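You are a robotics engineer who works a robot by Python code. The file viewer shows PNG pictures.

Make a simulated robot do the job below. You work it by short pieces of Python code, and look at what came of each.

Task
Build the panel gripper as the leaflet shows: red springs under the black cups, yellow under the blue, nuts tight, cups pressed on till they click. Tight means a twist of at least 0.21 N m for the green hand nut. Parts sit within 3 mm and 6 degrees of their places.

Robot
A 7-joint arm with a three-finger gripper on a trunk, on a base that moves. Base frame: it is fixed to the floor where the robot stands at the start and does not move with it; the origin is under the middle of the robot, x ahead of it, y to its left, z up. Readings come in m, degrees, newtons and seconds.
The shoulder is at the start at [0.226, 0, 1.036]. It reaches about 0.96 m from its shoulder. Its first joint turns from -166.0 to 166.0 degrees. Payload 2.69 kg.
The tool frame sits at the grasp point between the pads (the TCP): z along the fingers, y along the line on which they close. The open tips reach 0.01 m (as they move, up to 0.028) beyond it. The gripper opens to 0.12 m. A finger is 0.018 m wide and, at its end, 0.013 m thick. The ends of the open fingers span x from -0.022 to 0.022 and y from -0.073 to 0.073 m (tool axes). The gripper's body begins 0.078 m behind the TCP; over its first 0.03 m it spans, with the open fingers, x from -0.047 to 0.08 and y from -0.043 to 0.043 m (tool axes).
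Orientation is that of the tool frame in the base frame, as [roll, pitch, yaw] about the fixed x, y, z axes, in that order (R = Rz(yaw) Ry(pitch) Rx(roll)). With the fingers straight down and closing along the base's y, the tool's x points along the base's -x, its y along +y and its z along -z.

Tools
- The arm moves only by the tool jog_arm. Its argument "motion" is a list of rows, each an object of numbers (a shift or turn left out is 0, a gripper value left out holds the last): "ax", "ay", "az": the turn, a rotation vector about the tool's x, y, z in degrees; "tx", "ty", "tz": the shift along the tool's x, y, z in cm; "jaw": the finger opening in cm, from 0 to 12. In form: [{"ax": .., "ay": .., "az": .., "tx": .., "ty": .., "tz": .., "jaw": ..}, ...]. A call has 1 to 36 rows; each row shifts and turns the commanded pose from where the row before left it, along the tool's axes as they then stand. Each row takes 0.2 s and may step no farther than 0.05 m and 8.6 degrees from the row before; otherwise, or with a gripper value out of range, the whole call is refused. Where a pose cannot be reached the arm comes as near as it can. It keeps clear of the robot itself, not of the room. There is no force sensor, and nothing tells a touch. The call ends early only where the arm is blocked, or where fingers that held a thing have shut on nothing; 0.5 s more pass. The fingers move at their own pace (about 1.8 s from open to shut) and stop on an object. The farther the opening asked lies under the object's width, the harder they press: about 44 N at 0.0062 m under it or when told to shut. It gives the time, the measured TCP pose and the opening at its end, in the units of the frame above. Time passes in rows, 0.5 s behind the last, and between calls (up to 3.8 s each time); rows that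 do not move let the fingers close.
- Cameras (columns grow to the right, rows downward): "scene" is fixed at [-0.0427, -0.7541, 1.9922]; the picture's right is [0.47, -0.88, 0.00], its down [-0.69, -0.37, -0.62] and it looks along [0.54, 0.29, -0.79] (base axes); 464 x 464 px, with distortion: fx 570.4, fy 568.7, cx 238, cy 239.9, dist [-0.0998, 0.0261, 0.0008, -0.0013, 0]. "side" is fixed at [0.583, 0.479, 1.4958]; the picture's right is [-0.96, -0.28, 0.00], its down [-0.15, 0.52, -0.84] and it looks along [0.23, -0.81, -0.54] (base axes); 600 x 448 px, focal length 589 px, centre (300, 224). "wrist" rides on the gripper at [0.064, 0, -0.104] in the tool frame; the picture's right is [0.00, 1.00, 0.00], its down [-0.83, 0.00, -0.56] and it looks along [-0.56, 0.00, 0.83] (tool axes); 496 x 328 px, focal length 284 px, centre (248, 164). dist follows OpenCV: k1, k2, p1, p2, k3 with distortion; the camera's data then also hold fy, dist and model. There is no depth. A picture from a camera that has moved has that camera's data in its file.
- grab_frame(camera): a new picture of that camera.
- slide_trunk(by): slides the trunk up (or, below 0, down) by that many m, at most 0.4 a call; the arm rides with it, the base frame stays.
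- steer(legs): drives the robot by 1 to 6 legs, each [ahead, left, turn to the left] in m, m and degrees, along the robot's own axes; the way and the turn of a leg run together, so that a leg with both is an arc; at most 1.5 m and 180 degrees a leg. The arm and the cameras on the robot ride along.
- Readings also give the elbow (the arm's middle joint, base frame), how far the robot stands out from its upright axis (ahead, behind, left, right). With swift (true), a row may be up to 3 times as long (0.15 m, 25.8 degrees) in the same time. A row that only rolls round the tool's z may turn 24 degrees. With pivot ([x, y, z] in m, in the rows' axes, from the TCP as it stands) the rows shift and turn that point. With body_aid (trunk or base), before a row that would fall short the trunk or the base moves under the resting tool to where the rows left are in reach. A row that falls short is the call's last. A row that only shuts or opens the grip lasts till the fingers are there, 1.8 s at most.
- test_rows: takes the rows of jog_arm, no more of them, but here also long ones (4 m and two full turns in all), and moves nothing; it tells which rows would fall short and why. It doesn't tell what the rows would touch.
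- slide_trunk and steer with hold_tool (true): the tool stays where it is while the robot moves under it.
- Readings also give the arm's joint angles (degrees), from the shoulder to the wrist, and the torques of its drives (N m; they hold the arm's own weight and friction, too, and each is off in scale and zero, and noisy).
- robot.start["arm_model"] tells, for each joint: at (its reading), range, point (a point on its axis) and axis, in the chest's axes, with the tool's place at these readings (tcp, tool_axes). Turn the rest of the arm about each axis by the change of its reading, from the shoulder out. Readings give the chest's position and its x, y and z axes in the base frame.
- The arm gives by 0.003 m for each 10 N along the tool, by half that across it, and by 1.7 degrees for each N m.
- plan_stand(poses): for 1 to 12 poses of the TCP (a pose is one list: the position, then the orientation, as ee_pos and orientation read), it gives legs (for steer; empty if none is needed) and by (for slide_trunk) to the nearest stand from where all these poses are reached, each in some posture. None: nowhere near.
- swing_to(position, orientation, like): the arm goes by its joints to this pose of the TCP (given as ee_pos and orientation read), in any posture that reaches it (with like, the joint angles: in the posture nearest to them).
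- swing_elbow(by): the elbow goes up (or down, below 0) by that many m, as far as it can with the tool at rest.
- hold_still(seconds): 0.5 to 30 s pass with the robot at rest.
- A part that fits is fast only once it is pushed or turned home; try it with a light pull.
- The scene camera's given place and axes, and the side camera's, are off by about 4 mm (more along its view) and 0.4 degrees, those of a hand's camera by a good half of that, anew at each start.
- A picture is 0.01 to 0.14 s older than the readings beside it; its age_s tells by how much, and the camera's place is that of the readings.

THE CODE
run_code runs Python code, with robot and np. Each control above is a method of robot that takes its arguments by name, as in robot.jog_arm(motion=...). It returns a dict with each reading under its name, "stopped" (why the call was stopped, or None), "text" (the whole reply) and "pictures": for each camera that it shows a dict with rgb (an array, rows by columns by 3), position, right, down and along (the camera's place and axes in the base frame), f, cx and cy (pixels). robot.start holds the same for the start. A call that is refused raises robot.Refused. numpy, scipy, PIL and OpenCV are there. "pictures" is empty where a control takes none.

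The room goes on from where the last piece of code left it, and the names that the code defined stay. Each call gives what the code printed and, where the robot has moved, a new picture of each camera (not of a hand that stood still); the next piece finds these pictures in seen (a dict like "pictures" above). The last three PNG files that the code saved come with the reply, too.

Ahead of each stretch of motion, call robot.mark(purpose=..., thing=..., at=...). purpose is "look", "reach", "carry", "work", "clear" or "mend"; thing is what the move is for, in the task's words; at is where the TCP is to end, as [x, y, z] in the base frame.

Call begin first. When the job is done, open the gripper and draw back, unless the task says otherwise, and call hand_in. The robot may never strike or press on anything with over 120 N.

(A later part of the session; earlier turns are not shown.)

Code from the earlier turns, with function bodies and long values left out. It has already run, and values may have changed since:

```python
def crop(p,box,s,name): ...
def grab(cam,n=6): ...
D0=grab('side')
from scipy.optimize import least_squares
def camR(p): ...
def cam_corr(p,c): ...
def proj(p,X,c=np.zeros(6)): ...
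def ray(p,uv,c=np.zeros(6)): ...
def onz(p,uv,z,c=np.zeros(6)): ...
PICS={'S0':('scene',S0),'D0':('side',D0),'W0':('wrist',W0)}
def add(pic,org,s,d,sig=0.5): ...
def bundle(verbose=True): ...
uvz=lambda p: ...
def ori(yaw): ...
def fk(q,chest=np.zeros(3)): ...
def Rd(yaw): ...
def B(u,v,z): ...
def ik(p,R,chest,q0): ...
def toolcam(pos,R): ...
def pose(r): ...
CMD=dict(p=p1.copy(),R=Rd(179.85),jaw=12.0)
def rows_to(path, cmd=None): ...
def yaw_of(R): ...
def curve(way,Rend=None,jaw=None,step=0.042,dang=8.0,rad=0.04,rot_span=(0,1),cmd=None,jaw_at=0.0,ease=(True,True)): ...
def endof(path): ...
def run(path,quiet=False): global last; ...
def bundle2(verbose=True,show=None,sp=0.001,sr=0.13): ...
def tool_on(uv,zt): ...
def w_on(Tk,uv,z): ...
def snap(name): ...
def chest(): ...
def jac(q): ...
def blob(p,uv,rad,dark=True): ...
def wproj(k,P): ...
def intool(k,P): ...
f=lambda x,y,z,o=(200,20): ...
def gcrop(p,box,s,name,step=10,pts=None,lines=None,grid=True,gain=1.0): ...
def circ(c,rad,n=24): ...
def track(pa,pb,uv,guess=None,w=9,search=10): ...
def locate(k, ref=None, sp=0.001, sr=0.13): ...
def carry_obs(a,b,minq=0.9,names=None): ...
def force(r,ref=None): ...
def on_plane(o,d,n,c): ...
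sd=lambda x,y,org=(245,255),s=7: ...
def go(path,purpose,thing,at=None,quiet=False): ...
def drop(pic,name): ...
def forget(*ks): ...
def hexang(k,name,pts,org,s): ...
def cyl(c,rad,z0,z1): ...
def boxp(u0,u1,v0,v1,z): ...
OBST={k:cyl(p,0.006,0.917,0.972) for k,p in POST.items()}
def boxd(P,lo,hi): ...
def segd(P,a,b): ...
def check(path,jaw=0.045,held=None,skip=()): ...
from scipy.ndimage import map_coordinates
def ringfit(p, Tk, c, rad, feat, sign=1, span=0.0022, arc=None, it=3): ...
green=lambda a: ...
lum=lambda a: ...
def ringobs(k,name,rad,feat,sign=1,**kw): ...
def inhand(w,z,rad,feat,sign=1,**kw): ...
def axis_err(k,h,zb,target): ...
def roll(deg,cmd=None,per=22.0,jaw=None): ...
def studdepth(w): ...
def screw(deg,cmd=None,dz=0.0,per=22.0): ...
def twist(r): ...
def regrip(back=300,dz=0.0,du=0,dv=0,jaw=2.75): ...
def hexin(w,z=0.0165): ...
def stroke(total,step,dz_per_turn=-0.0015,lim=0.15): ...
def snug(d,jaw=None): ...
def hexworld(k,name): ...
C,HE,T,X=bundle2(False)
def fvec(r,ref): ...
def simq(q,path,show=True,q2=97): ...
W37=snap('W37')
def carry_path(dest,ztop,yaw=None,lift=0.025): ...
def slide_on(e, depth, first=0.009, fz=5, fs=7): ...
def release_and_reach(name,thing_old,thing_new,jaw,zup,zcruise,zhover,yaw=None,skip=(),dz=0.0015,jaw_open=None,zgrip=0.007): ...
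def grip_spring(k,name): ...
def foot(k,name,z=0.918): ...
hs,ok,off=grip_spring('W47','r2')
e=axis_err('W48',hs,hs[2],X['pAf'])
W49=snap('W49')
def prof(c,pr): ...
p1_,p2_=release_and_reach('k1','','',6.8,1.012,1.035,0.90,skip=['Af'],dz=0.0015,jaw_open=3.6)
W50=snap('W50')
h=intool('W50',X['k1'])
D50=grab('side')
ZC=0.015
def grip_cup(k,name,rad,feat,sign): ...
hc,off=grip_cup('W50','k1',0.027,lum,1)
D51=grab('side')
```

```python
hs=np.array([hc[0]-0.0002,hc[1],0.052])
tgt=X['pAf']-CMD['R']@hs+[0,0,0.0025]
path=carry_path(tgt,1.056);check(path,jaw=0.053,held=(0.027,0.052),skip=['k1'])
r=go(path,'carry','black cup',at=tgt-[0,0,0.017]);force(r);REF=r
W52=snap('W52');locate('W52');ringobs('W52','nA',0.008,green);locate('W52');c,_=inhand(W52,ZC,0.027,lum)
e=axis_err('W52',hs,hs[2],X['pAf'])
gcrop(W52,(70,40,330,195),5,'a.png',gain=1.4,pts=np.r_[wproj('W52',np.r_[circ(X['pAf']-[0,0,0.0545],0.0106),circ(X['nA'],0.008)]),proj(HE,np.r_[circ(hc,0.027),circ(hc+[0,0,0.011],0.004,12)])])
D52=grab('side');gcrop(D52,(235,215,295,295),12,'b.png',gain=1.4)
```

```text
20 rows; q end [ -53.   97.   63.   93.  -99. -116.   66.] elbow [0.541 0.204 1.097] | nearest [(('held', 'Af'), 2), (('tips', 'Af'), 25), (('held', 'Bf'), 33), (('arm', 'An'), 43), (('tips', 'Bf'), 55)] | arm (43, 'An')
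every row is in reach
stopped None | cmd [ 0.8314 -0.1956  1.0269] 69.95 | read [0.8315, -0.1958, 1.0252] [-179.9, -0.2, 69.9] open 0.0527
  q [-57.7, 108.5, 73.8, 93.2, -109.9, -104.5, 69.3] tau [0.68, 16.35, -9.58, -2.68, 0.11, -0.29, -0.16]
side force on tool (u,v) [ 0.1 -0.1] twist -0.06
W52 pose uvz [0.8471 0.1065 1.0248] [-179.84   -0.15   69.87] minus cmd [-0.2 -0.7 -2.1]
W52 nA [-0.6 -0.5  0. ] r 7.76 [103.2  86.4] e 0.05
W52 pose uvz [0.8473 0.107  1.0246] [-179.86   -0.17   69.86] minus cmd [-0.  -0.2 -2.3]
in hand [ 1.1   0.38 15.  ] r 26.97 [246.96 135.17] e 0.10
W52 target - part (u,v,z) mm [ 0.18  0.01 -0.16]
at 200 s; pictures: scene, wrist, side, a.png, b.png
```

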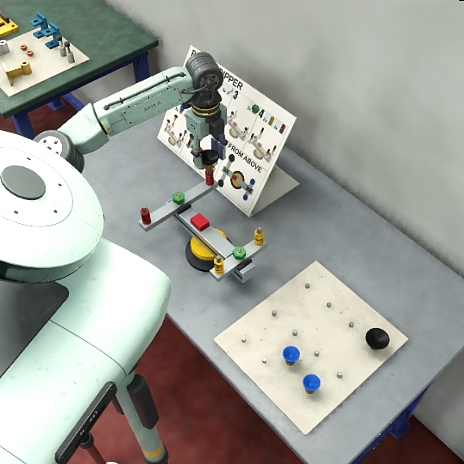

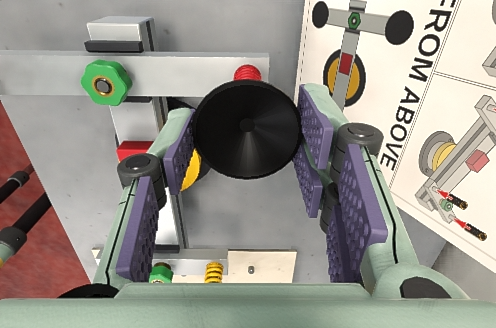

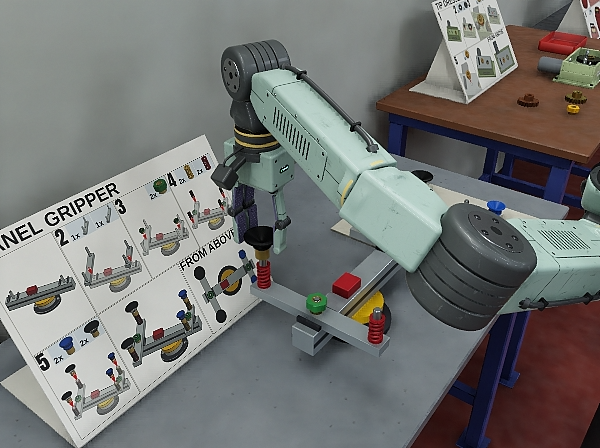

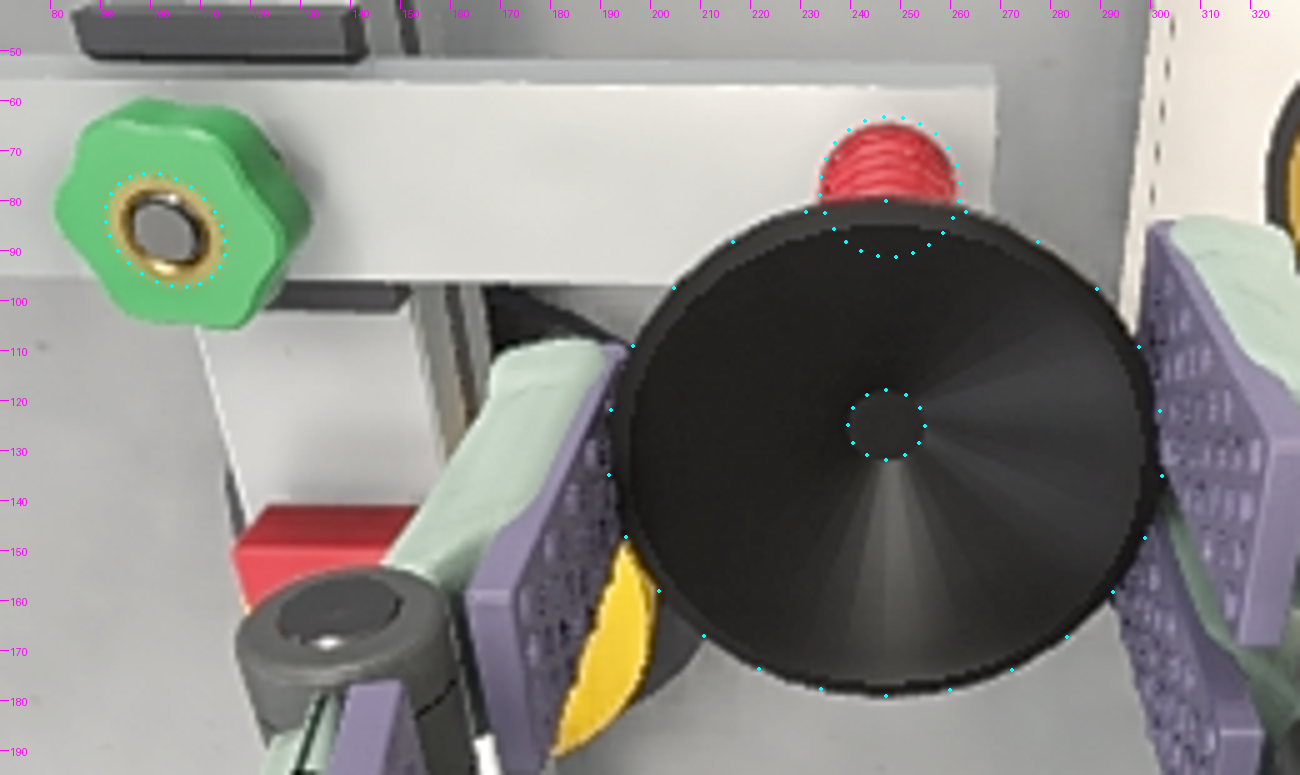

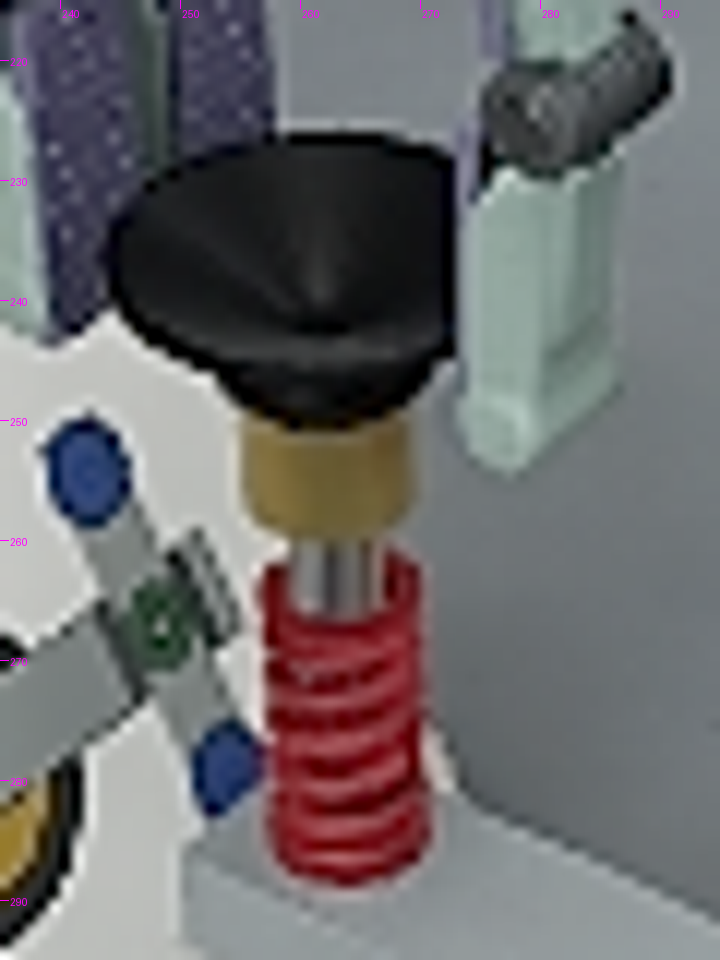

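```python
def cupstep(dz,nut,post,rad=0.027,feat=lum,sign=1,lat=None,per=0.003):
    a=CMD['p']+(0 if lat is None else lat);n=max(1,int(np.ceil(abs(dz)/per)))
    r=run([(a+[0,0,dz*(i+1)/n],CMD['R'],None) for i in range(n)],quiet=True)
    forget('Wx');w=snap('Wx')
    import io,contextlib
    with contextlib.redirect_stdout(io.StringIO()):
        locate('Wx');ringobs('Wx',nut,0.008,green);locate('Wx');c,rr=inhand(w,ZC,rad,feat,sign);e=axis_err('Wx',hs,hs[2],X[post])
    F=fvec(r,REF)
    print('cmd z %.4f true z %.4f'%(CMD['p'][2],T['Wx'][0][2]),'depth %.1f'%(e[2]*1000),'lat',(uvz(e)[:2]*1000).round(1),'F',uvz(F).round(1),'in hand',(c[:2]*1000).round(2),'r %.2f'%(rr*1000),'open',r['opening'])
    return F,e[2]
F,d=cupstep(-0.006,'nA','pAf')
if F[2]<5 and np.linalg.norm(F[:2])<6: F,d=cupstep(-0.008,'nA','pAf',lat=F*[.00015,.00015,0])
D53=grab('side');gcrop(D53,(235,215,295,295),12,'b.png',gain=1.4)
```

```text
cmd z 1.0209 true z 1.0196 depth 4.8 lat [0.9 0.8] F [0.6 0.4 2.9] in hand [1.11 0.4 ] r 26.96 open 0.0527
cmd z 1.0129 true z 1.0115 depth 12.9 lat [0.6 0.7] F [-0.2  0.5  0.5] in hand [1.09 0.37] r 26.96 open 0.0527
at 202 s; pictures: scene, wrist, side, b.png
```

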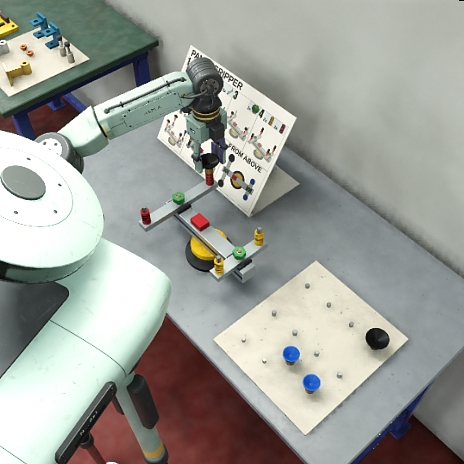

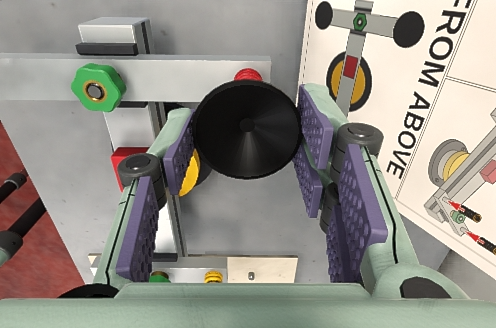

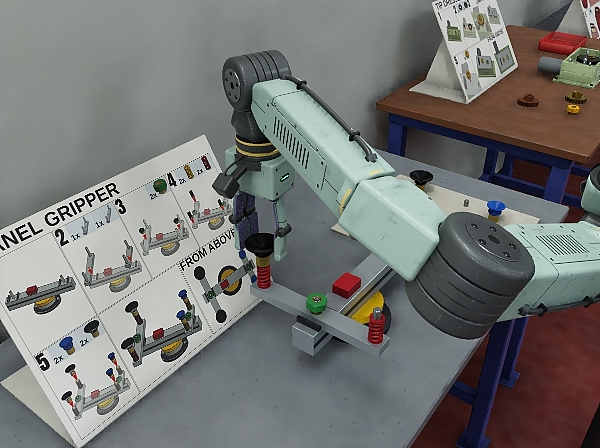

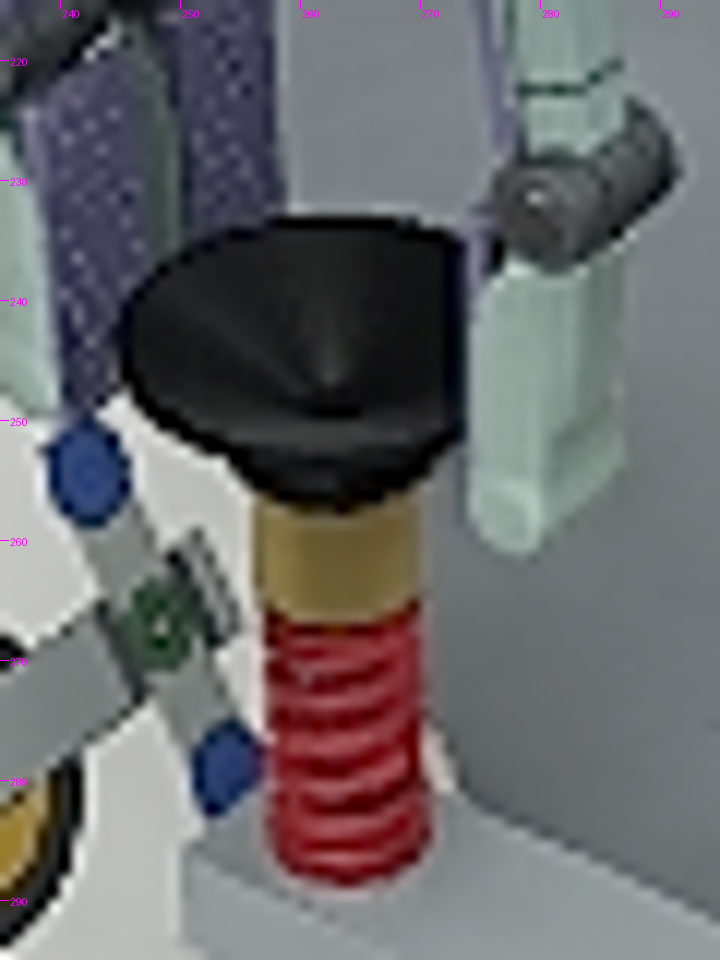

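```python
F,d=cupstep(-0.004,'nA','pAf',per=0.002)
Da=grab('side');gcrop(Da,(235,215,295,295),10,'a.png',gain=1.4)
F,d=cupstep(-0.004,'nA','pAf',per=0.002,lat=F*[.00012,.00012,0])
Db=grab('side');gcrop(Db,(235,215,295,295),10,'b.png',gain=1.4)
print([track(D53,Dx,(378,345),w=8,search=3)[0]-(378,345) for Dx in (Da,Db)])
```

```text
cmd z 1.0089 true z 1.0100 depth 14.4 lat [0.2 0.3] F [-0.4  0.3  5.8] in hand [1.09 0.36] r 26.97 open 0.0527
cmd z 1.0049 true z 1.0101 depth 14.3 lat [0.1 0.5] F [-0.   1.1 10.1] in hand [1.09 0.37] r 26.97 open 0.0527
[array([0., 0.]), array([0., 0.])]
at 203 s; pictures: scene, wrist, side, a.png, b.png
```

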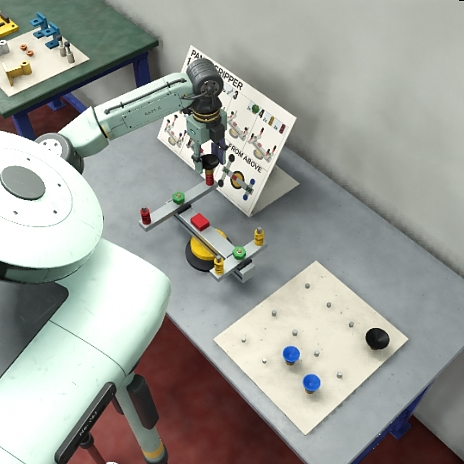

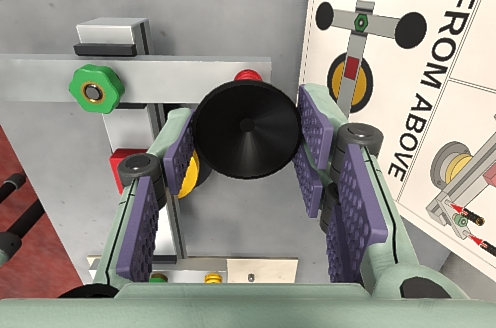

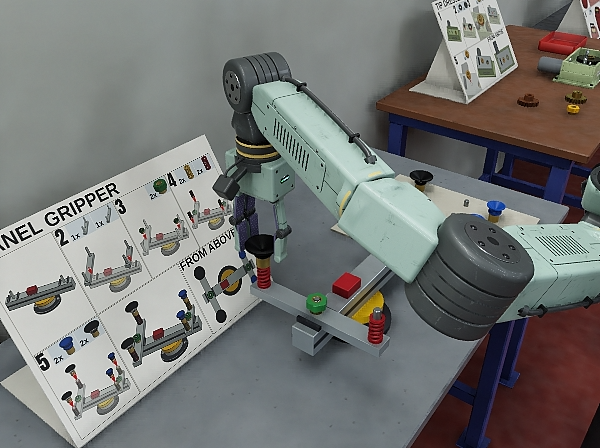

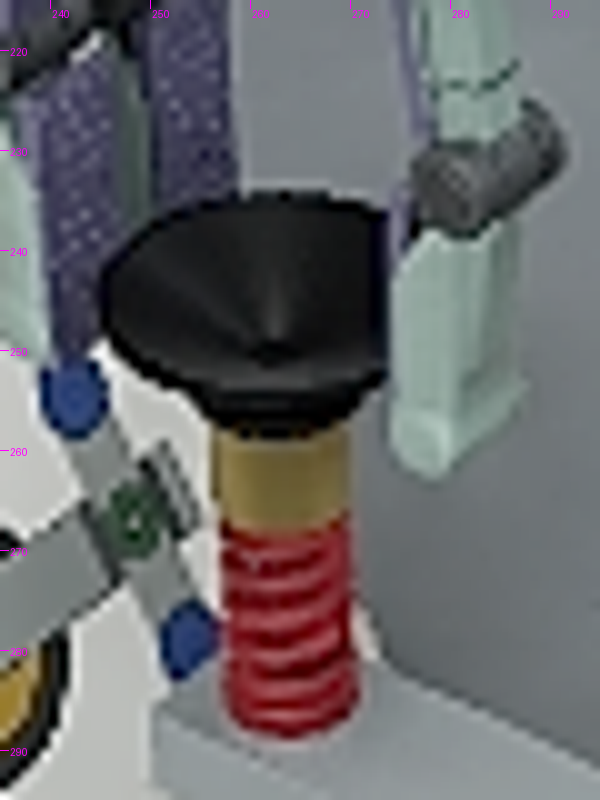

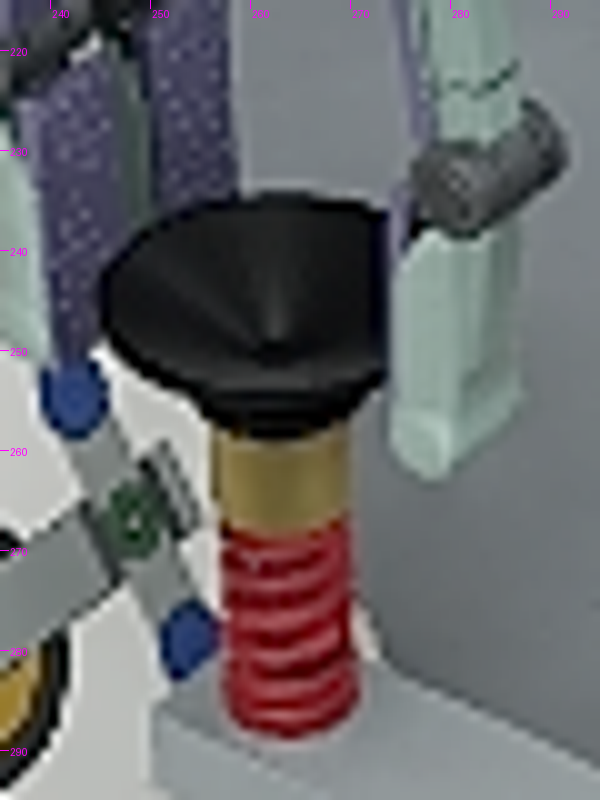

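```python
F,d=cupstep(-0.005,'nA','pAf',per=0.0025,lat=F*[.00012,.00012,0])
Da=grab('side');gcrop(Da,(235,215,295,295),10,'a.png',gain=1.4)
print(track(D53,Da,(378,345),w=8,search=3)[0]-(378,345),last['joint torques'],last['chest position'])
```

```text
cmd z 0.9999 true z 1.0101 depth 14.3 lat [-0.   0.2] F [ 0.8  2.2 22.4] in hand [1.08 0.36] r 26.97 open 0.0527
[0. 0.] [1.63, 9.2, -1.85, 0.9, -0.43, -0.28, -0.16] [0.2371, -0.2627, 1.0364]
at 204 s; pictures: scene, wrist, side, a.png
```

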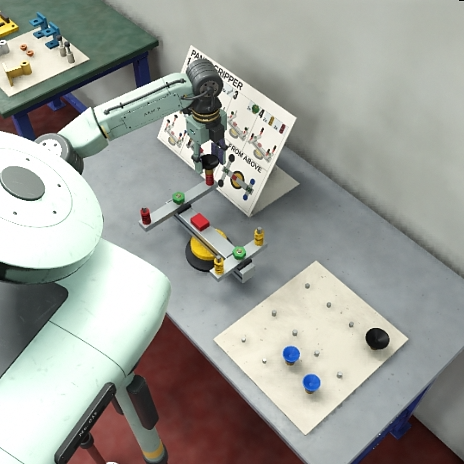

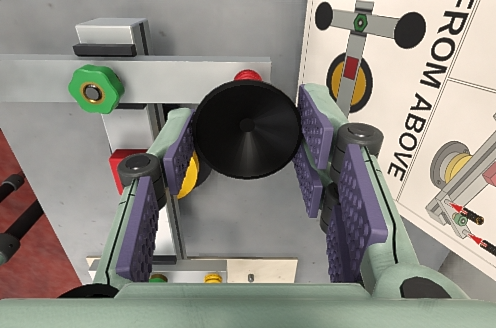

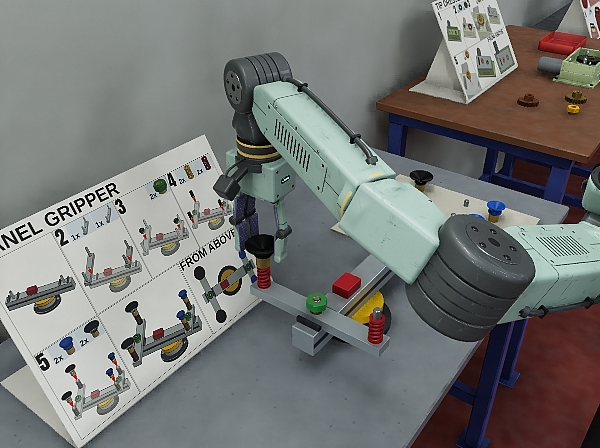

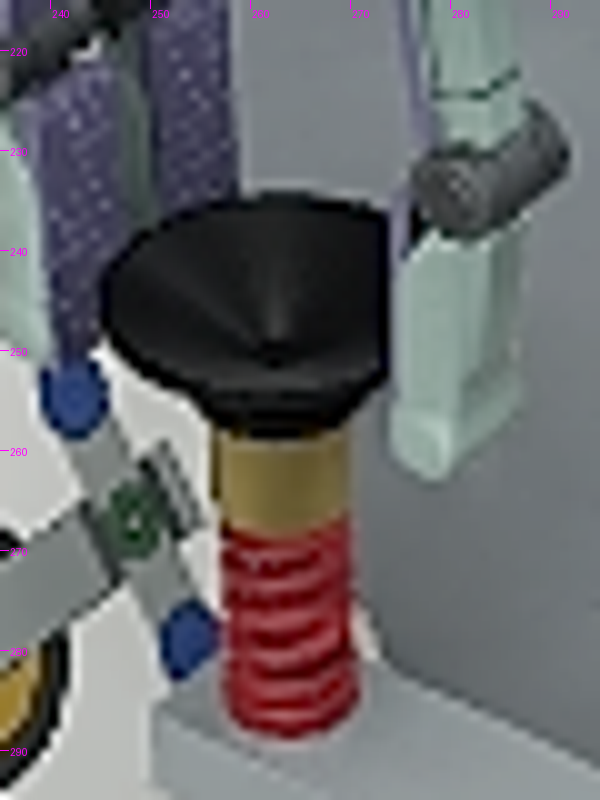

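```python
F,d=cupstep(0.008,'nA','pAf',per=0.004)
if F[2]>2: F,d=cupstep(min(0.007,F[2]/2000+0.0035),'nA','pAf',per=0.0035)
Da=grab('side');gcrop(Da,(235,215,295,295),10,'a.png',gain=1.4)
print('cup moved px',track(Db,Da,(258,250),w=14,search=4)[0]-(258,250))
```

```text
cmd z 1.0079 true z 1.0106 depth 13.8 lat [-0.3 -0. ] F [0.  0.1 4.5] in hand [1.07 0.38] r 26.98 open 0.0527
cmd z 1.0136 true z 1.0121 depth 12.3 lat [-0.  -0.1] F [-0.8 -0.2  0. ] in hand [1.08 0.39] r 26.98 open 0.0527
cup moved px [-0.5 -1. ]
at 205 s; pictures: scene, wrist, side, a.png
```

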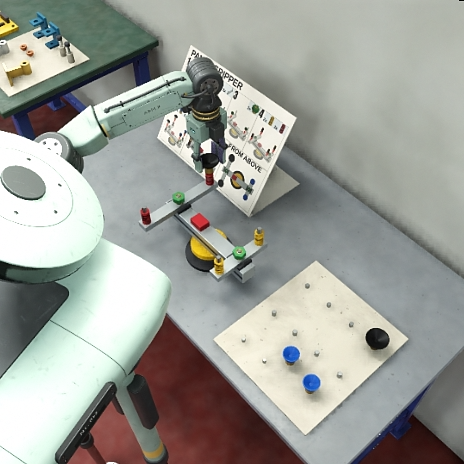

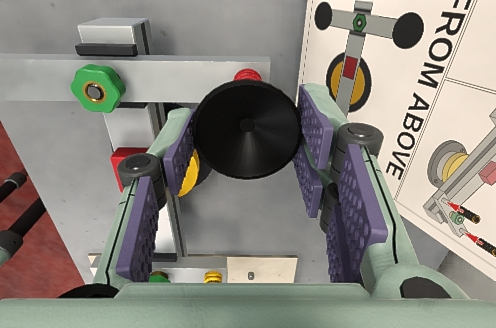

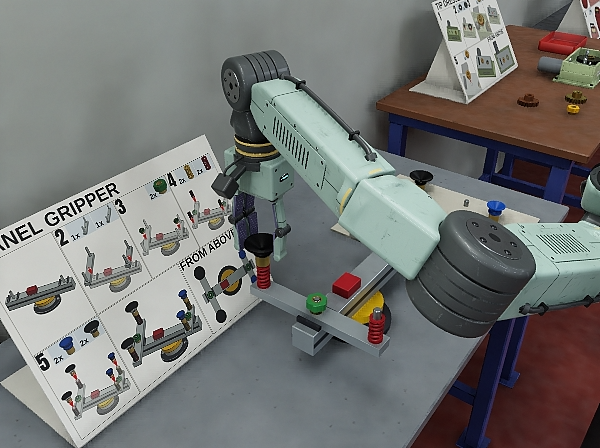

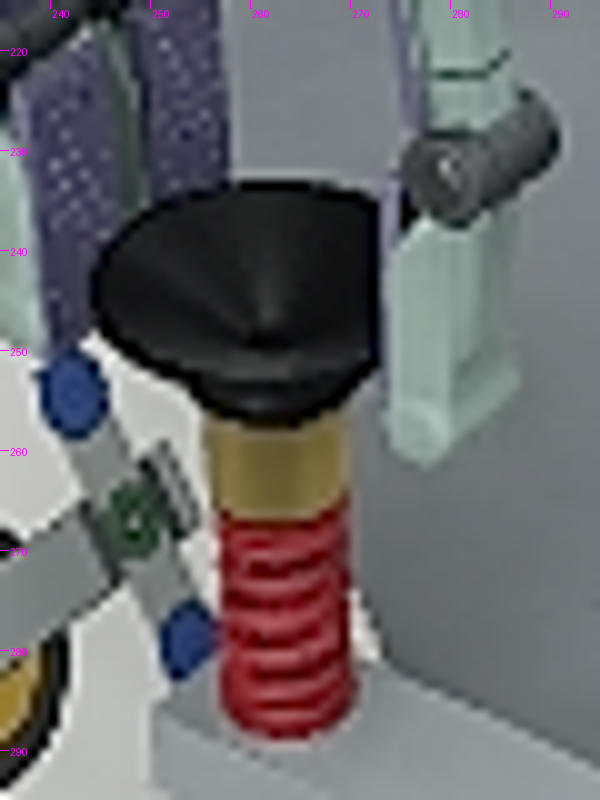

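```python
F,d=cupstep(0.003,'nA','pAf')
Dc=grab('side');gcrop(Dc,(235,215,295,295),10,'a.png',gain=1.4)
print('cup moved px',track(Db,Dc,(258,250),w=14,search=5)[0]-(258,250),'spring',track(Db,Dc,(264,280),w=7,search=4)[0]-(264,280),track(Db,D50,(264,280),w=7,search=4)[0]-(264,280))
```

```text
cmd z 1.0166 true z 1.0153 depth 9.1 lat [-0.6 -0.5] F [-0.3 -0.  -0.5] in hand [1.07 0.41] r 26.96 open 0.0527
cup moved px [-0.6667 -2.3333] spring [-0.3333  0.1667] [-0.1667  0.    ]
at 206 s; pictures: scene, wrist, side, a.png
```

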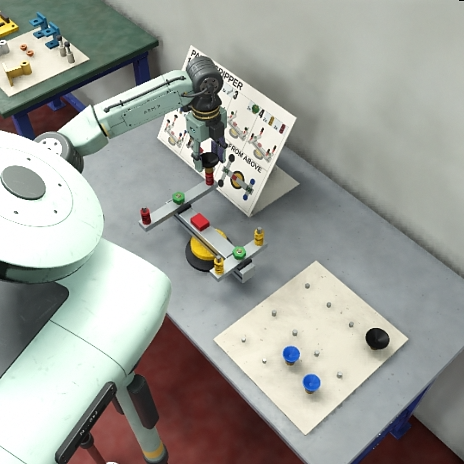

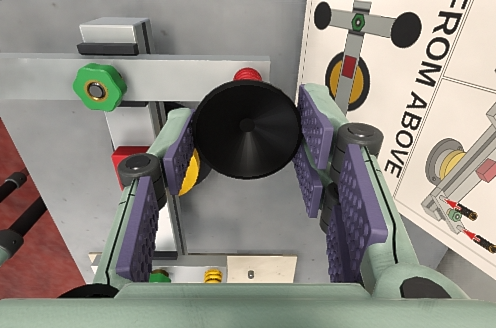

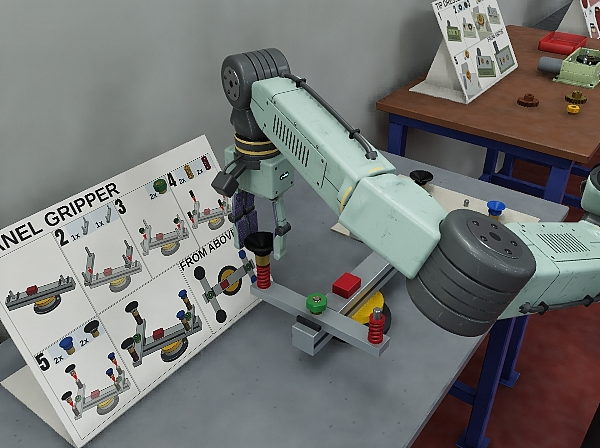

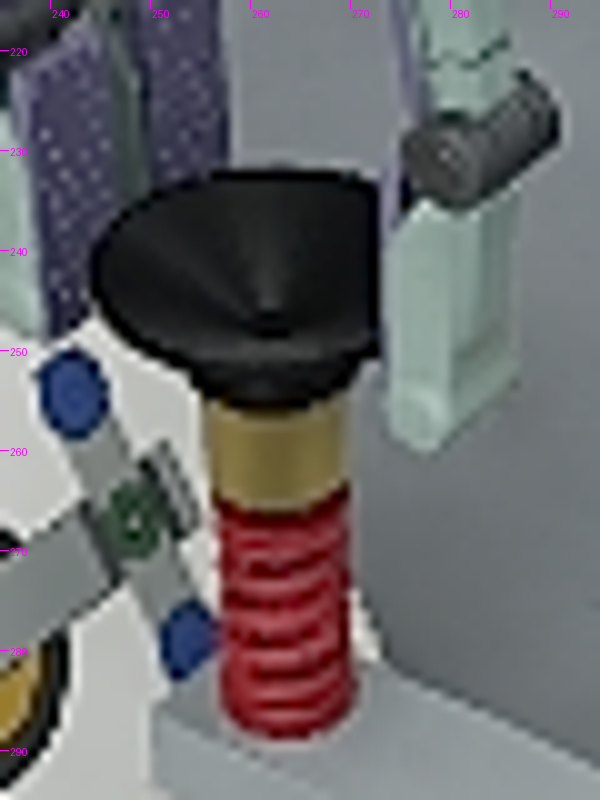

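```python
robot.mark(purpose='work',thing='black cup',at=[float(CMD['p'][0]),float(CMD['p'][1]),1.008])
a=CMD['p'].copy()
zs=[1.022,1.028,1.031,1.028,1.024,1.019,1.014,1.010,1.006,1.002]
r=run([(np.r_[a[:2],z],CMD['R'],None) for z in zs],quiet=True);print(uvz(fvec(r,REF)))
F,d=cupstep(-0.005,'nA','pAf',per=0.0025)
if d<0.0155: F,d=cupstep(-0.005,'nA','pAf',per=0.0025,lat=F*[.00012,.00012,0])
Dc=grab('side');gcrop(Dc,(235,215,295,295),10,'a.png',gain=1.4)
print('cup moved px',track(Db,Dc,(258,250),w=14,search=5)[0]-(258,250),last['joint torques'])
```

```text
[-0.4985  2.5934 18.7124]
cmd z 0.9970 true z 1.0093 depth 15.1 lat [-0.   0.3] F [ 1.   2.4 26.2] in hand [0.95 0.33] r 27.08 open 0.0527
cmd z 0.9920 true z 1.0062 depth 18.2 lat [-0.4  0.1] F [-0.5  1.1 28.7] in hand [-1.04  0.22] r 27.82 open 0.0527
cup moved px [0.     0.1667] [1.32, 7.3, 0.65, 0.92, -0.11, -0.11, -0.02]
at 210 s; pictures: scene, wrist, side, a.png
```

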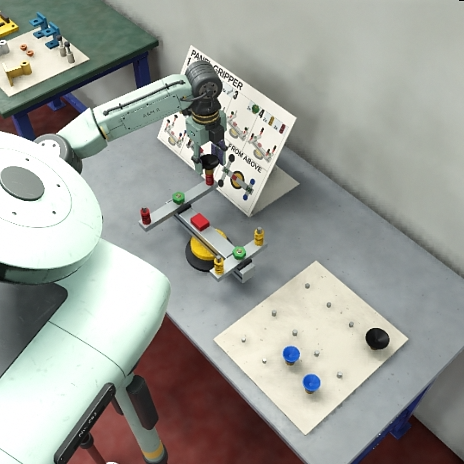

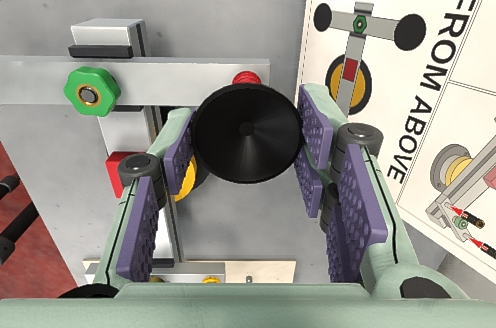

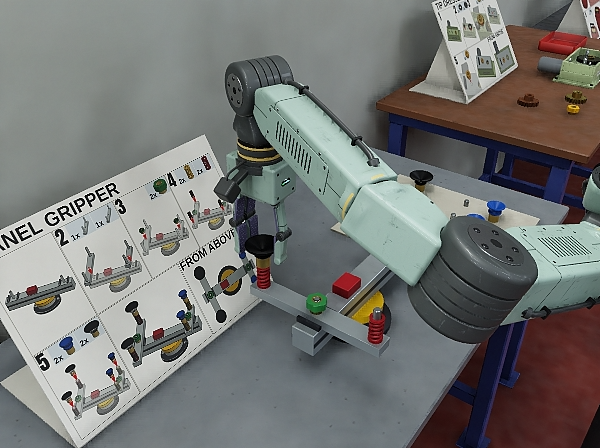

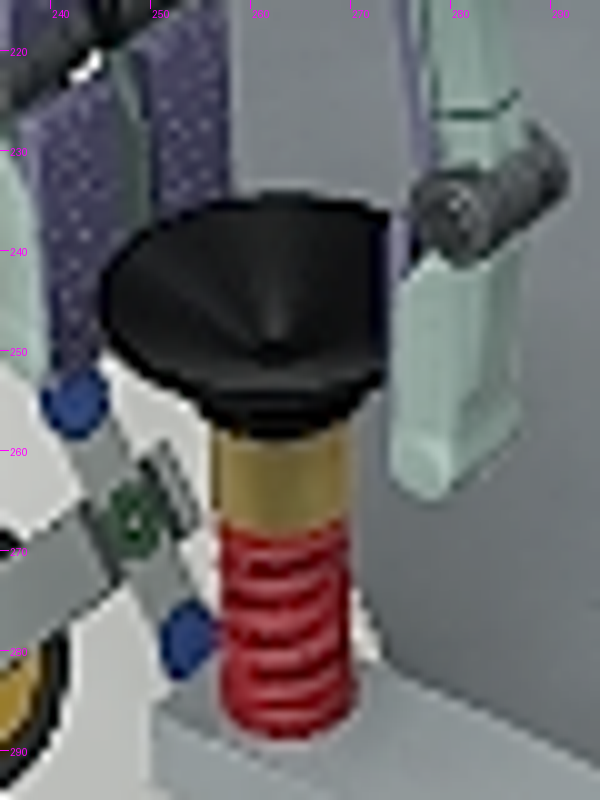

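```python
ZC=0.0112;hs=np.array([hs[0],hs[1],0.0482])
F,d=cupstep(0.015,'nA','pAf',per=0.004)
for i in range(3):
    F,d=cupstep(0.001,'nA','pAf')
    Dc=grab('side');print('cup moved px',track(Db,Dc,(262,262),w=8,search=4)[0]-(262,262))
    if d<0.0133: break
```

```text
cmd z 1.0070 true z 1.0062 depth 14.4 lat [-0.4  0.2] F [-0.3  0.6 -0.6] in hand [0.38 0.21] r 27.16 open 0.0527
cmd z 1.0080 true z 1.0075 depth 13.1 lat [-0.6  0.1] F [-0.4  0.4 -0. ] in hand [0.38 0.23] r 27.15 open 0.0527
cup moved px [-0.1667 -1.1667]
at 211 s; pictures: scene, wrist, side
```

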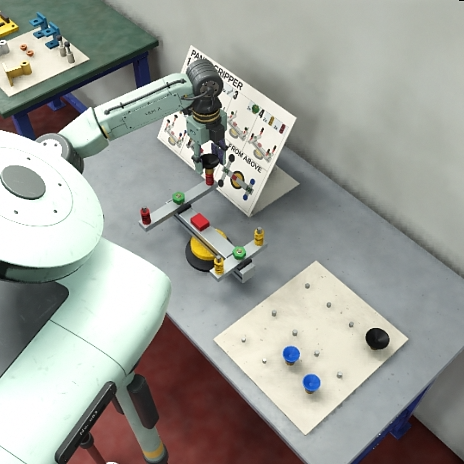

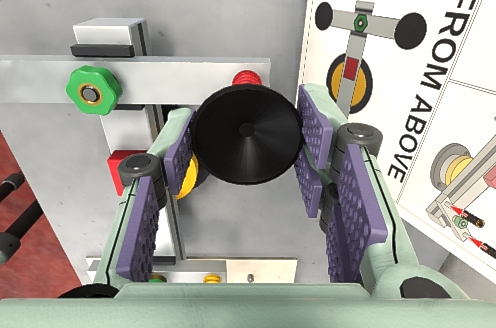

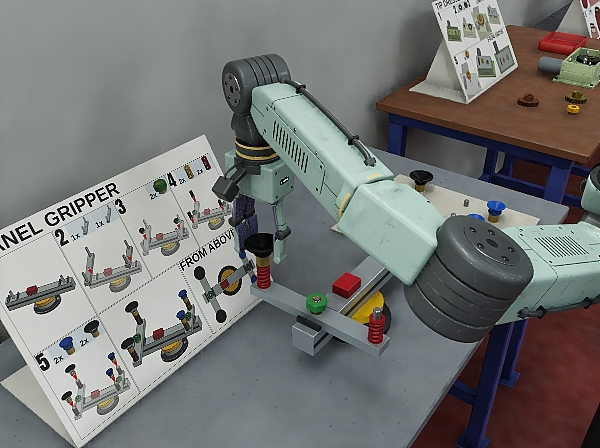

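```python
robot.mark(purpose='mend',thing='black cup',at=[float(CMD['p'][0]),float(CMD['p'][1]),1.005])
ZC=0.0103;hs[2]=0.0473
a=CMD['p']+B(-0.0003,0,0)
r=run([(np.r_[a[:2],z],CMD['R'],None) for z in [1.016,1.026,1.033,1.033,1.028,1.022,1.017,1.012]],quiet=True);print(uvz(fvec(r,REF)))
F,d=cupstep(-0.008,'nA','pAf')
De=grab('side');print('cup moved px',track(Db,De,(262,262),w=8,search=4)[0]-(262,262))
a=CMD['p']+[0,0,0.0015]
path=[(a,CMD['R'],6.3)]+[(np.r_[a[:2],z],CMD['R'],None) for z in [1.012,1.022,1.028]]+[(np.r_[a[:2],1.028],CMD['R'],4.0)]
r=run(path);REF=r
W54=snap('W54');locate('W54');ringobs('W54','nA',0.008,green);locate('W54')
Df=grab('side');gcrop(Df,(235,205,295,295),10,'a.png',gain=1.4);print('cup moved px',track(Db,Df,(262,262),w=8,search=4)[0]-(262,262))
```

```text
[ 0.8092 -0.1313  0.2287]
cmd z 1.0040 true z 1.0054 depth 14.3 lat [ 0.2 -0.1] F [1.9 1.1 3.1] in hand [0.88 0.23] r 26.95 open 0.0527
cup moved px [-0.1667  0.    ]
stopped None | cmd [ 0.8314 -0.1951  1.028 ] 69.95 | read [0.8309, -0.1965, 1.029] [-180.0, 0.3, 69.9] open 0.0402
  q [-57.6, 108.1, 73.0, 92.9, -109.9, -105.1, 69.1] tau [0.94, 16.48, -9.15, -2.16, 0.11, -0.14, -0.08]
W54 pose uvz [0.8475 0.1067 1.0285] [-179.93    0.31   69.96] minus cmd [ 0.3 -1.   0.5]
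W54 nA [ 0. -0.  0.] r 7.85 [104.7  82.8] e 0.06
W54 pose uvz [0.8474 0.1067 1.0285] [-179.93    0.31   69.96] minus cmd [ 0.2 -1.   0.5]
cup moved px [-0.1667  0.    ]
at 216 s; pictures: scene, wrist, side, a.png
```

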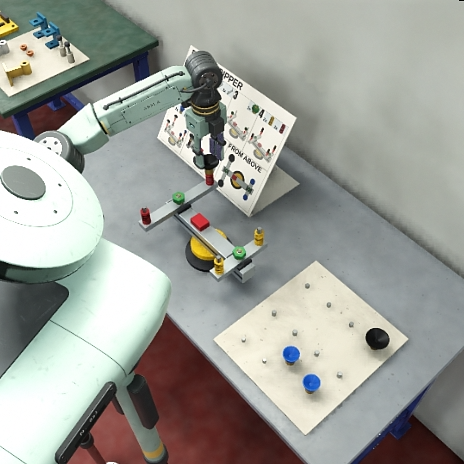

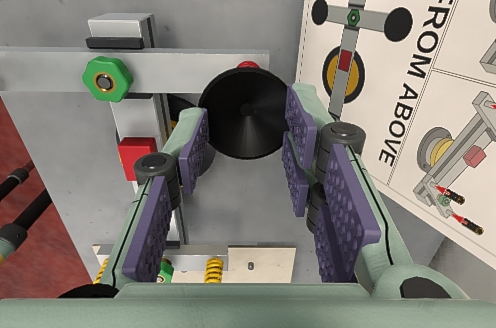

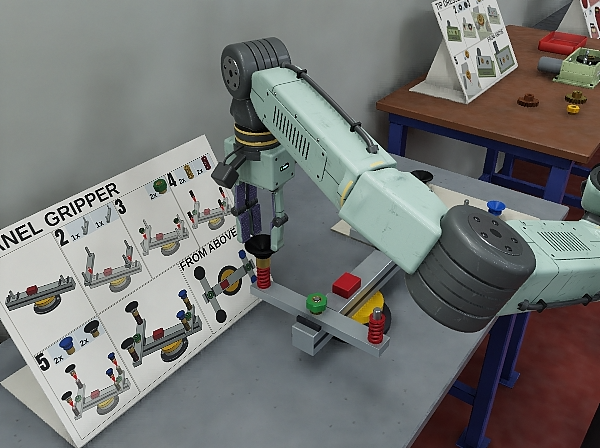

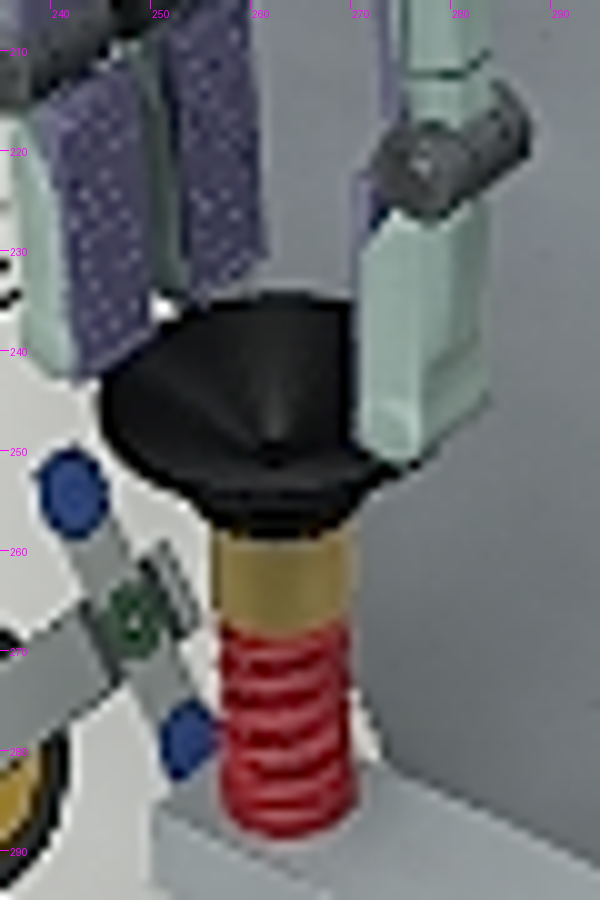

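```python
import io,contextlib
def subtrack(pa,pb,uv,w=8):
    ga=pa['rgb'].astype(np.float32);gb=pb['rgb'].astype(np.float32)
    f=lambda a:np.stack([a[...,0]/(a.sum(-1)+20),a[...,1]/(a.sum(-1)+20)],-1)
    A,Bm=f(ga),f(gb);yy,xx=np.mgrid[uv[1]-w:uv[1]+w+1,uv[0]-w:uv[0]+w+1]
    res=lambda d:np.concatenate([(map_coordinates(Bm[...,c],[yy+d[1],xx+d[0]],order=3)-A[yy,xx,c]).ravel() for c in (0,1)])
    return least_squares(res,[0.01,0.01],diff_step=1e-1,x_scale=1).x.round(2)
def pstep(dz,nut,lat=None,per=0.003,uv=None,ref=None):
    a=CMD['p']+(0 if lat is None else lat);n=max(1,int(np.ceil(abs(dz)/per)))
    r=run([(a+[0,0,dz*(i+1)/n],CMD['R'],None) for i in range(n)],quiet=True)
    forget('Wx');w=snap('Wx')
    with contextlib.redirect_stdout(io.StringIO()):
        locate('Wx');ringobs('Wx',nut,0.008,green);locate('Wx')
    F=fvec(r,REF);m=None
    if uv: m=track(ref,grab('side'),uv,w=8,search=5)[0]-uv
    print('cmd z %.4f true'%CMD['p'][2],uvz(T['Wx'][0]),r['orientation'],'F',uvz(F).round(1),'open',r['opening'],'cup px',m)
    return F,m
robot.mark(purpose='work',thing='black cup',at=[float(CMD['p'][0]),float(CMD['p'][1]),1.02])
F,m=pstep(-0.018,'nA',lat=B(0.0002,0.001,0),uv=(262,262),ref=Df)
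for i in range(2):
    if last['stopped'] or m[1]>0.45 or F[2]>45: break
    F,m=pstep(-0.006,'nA',lat=F*[.0001,.0001,0],uv=(262,262),ref=Df)
Dg=grab('side');gcrop(Dg,(235,205,295,295),10,'a.png',gain=1.4)
```

```text
cmd z 1.0100 true [0.8472 0.107  1.0244] [179.4, 0.1, 70.0] F [ 1.1  1.6 30.5] open 0.0413 cup px [0. 0.]
cmd z 1.0040 true [0.8471 0.1072 1.0247] [179.2, -0.2, 70.1] F [ 0.6  0.6 44.3] open 0.0416 cup px [0. 0.]
cmd z 0.9980 true [0.8473 0.1073 1.0247] [179.1, -0.2, 70.1] F [ 0.4  1.  53.5] open 0.0412 cup px [0. 0.]
at 219 s; pictures: scene, wrist, side, a.png
```

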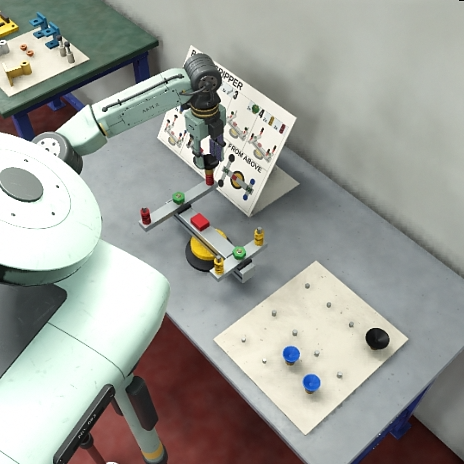

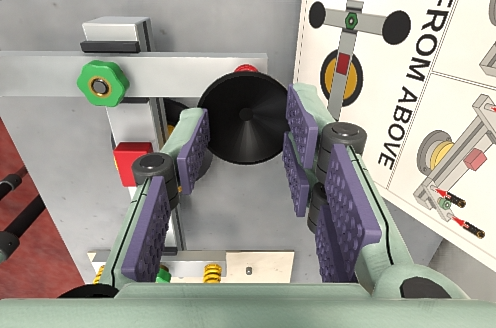

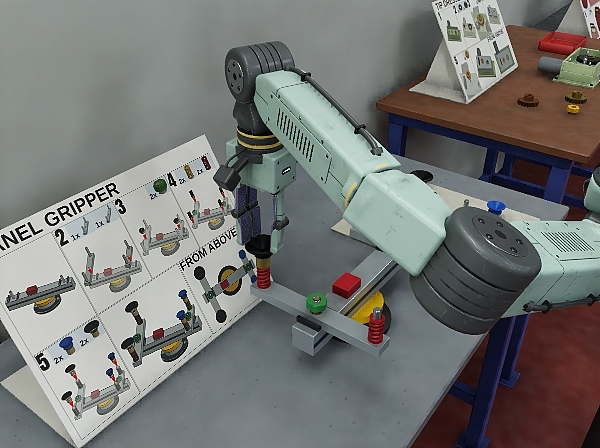

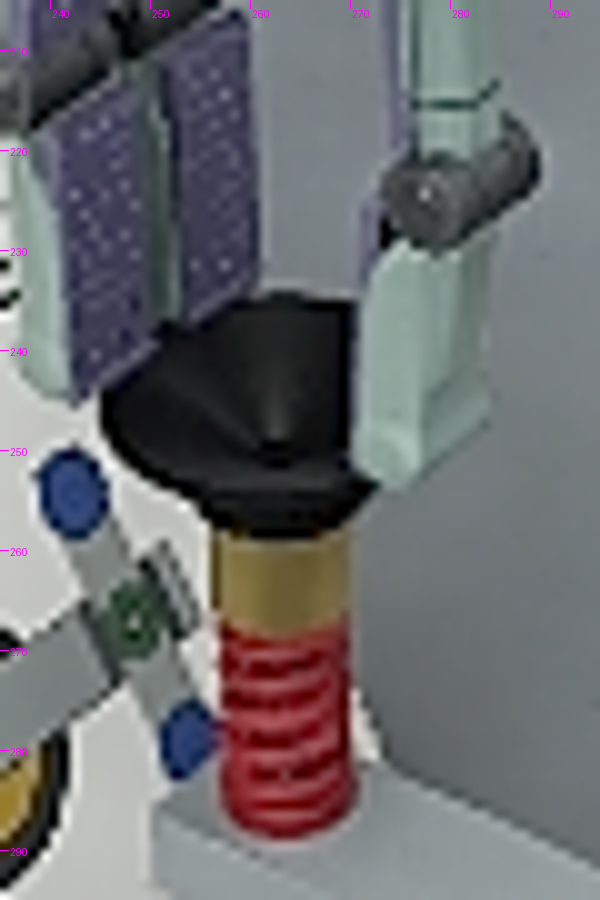

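```python
a=CMD['p'].copy()
path=[(np.r_[a[:2],z],CMD['R'],None) for z in [1.006,1.015,1.023,1.028]]+[(np.r_[a[:2],1.028],CMD['R'],6.4)]
r=run(path);force(r,REF)
forget('Wx');w=snap('Wx');locate('Wx');ringobs('Wx','nA',0.008,green);locate('Wx')
X['cAf']=X['pAf']*[1,1,0]+[0,0,0.9947]
c,rr,uv,er=ringfit(w,T['Wx'],X['cAf'],0.027,lum);print(uvz(c),rr,er);h=intool('Wx',c);print(h)
if abs(h[2]-0.034)<0.006 and np.linalg.norm(h[:2])<0.004:
    tgt=CMD['p']+CMD['R']@np.array([h[0],h[1]-0.0003,h[2]-0.015])
    r=run(curve([tgt],step=0.015)+[(tgt,CMD['R'],4.6)]);force(r,REF)
    ZC=0.015;hs=np.array([0,0.0003,0.0518])
    F,m=pstep(0.0015,'nA',uv=(262,262),ref=Df)
    if m[1]>-0.3: F,m=pstep(0.0015,'nA',uv=(262,262),ref=Df)
    inhand(PICS['Wx'][1],ZC,0.027,lum)
Dg=grab('side');gcrop(Dg,(235,205,295,295),10,'a.png',gain=1.4)
```

```text
stopped None | cmd [ 0.8322 -0.1941  1.028 ] 69.95 | read [0.8326, -0.1936, 1.0281] [180.0, 0.1, 70.0] open 0.0642
  q [-57.7, 108.7, 73.6, 92.6, -110.2, -104.6, 69.6] tau [1.01, 16.04, -9.24, -2.36, 0.14, -0.09, -0.11]
side force on tool (u,v) [-0.6  0.1] twist -0.01 | change of force (u,v,z) [-0.3 -0.1  0.3]
Wx pose uvz [0.8475 0.1088 1.0281] [-179.98    0.07   70.05] minus cmd [-0.1 -0.1  0.1]
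Wx nA [-1.  0.  0.] r 7.80 [103.9  86.6] e 0.09
Wx pose uvz [0.848  0.109  1.0278] [179.98   0.07  70.05] minus cmd [ 0.5  0.  -0.2]
[0.8473 0.1079 0.9947] 0.026867771930897504 0.09770822585643962
[-0.001  -0.0007  0.0331]
stopped None | cmd [ 0.8309 -0.1947  1.0099] 69.95 | read [0.8316, -0.195, 1.0105] [179.9, 0.0, 70.0] open 0.0526
  q [-58.2, 107.1, 74.3, 94.7, -108.9, -103.4, 68.8] tau [1.45, 15.74, -8.46, -2.63, -0.03, -0.41, -0.09]
side force on tool (u,v) [0.7 0.3] twist 0.01 | change of force (u,v,z) [0.9 0.1 1.2]
cmd z 1.0114 true [0.8469 0.1078 1.0107] [180.0, 0.1, 70.0] F [ 0.4  0.  -1.6] open 0.0526 cup px [ 0.     -0.1667]
cmd z 1.0129 true [0.8471 0.108  1.0128] [179.9, 0.1, 70.0] F [ 0.5  0.1 -1.8] open 0.0526 cup px [ 0.     -0.8333]
in hand [ 0.62  0.45 15.  ] r 26.72 [247.11 136.05] e 0.13
at 223 s; pictures: scene, wrist, side, a.png
```

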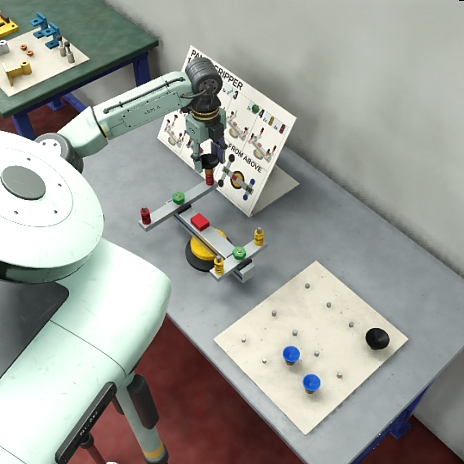

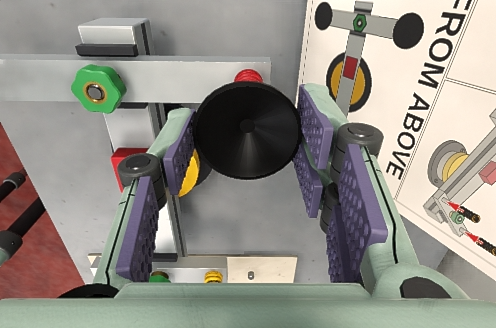

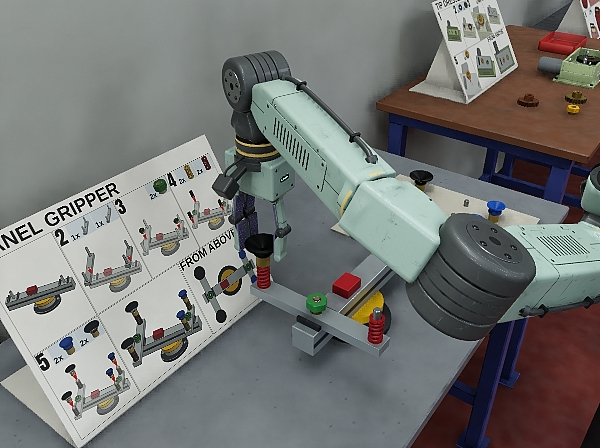

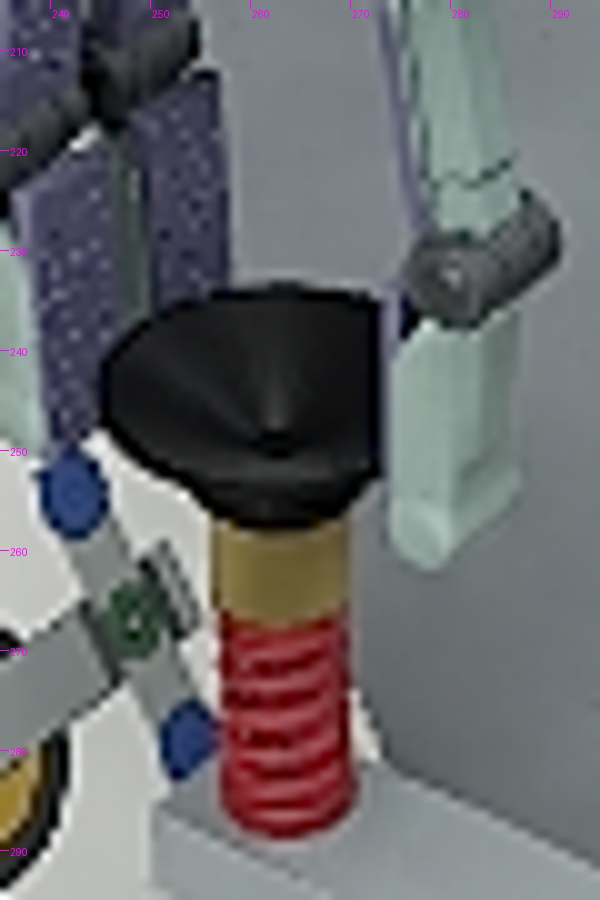

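```python
ZC=0.0158;hs=np.array([0.0002,0.0004,0.0526])
for i in range(7):
    F,d=cupstep(0.002,'nA','pAf')
    if F[2]<-5: break
Dg=grab('side');gcrop(Dg,(235,205,295,295),10,'a.png',gain=1.4)
```

```text
cmd z 1.0149 true z 1.0140 depth 11.0 lat [0.7 0.3] F [ 0.4 -0.1 -1.1] in hand [0.2  0.46] r 26.90 open 0.0526
cmd z 1.0169 true z 1.0173 depth 7.7 lat [-0.1 -0.2] F [ 0.2  0.1 -1.2] in hand [0.2  0.48] r 26.89 open 0.0526
cmd z 1.0189 true z 1.0181 depth 6.9 lat [0.4 0.4] F [ 0.6  0.4 -1.4] in hand [0.24 0.51] r 26.91 open 0.0526
cmd z 1.0209 true z 1.0214 depth 3.6 lat [-0.3  0.9] F [-0.2  0.  -0.8] in hand [0.2  0.49] r 26.89 open 0.0526
cmd z 1.0229 true z 1.0231 depth 1.9 lat [-0.   0.4] F [-0.1  0.1 -0.2] in hand [0.21 0.5 ] r 26.88 open 0.0526
cmd z 1.0249 true z 1.0255 depth -0.5 lat [-0.3  0.8] F [ 0.2 -0.1 -1. ] in hand [0.2 0.5] r 26.89 open 0.0526
cmd z 1.0269 true z 1.0263 depth -1.3 lat [0.3 0.8] F [ 0.2 -0.1 -1.8] in hand [0.22 0.49] r 26.89 open 0.0526
at 227 s; pictures: scene, wrist, side, a.png
```

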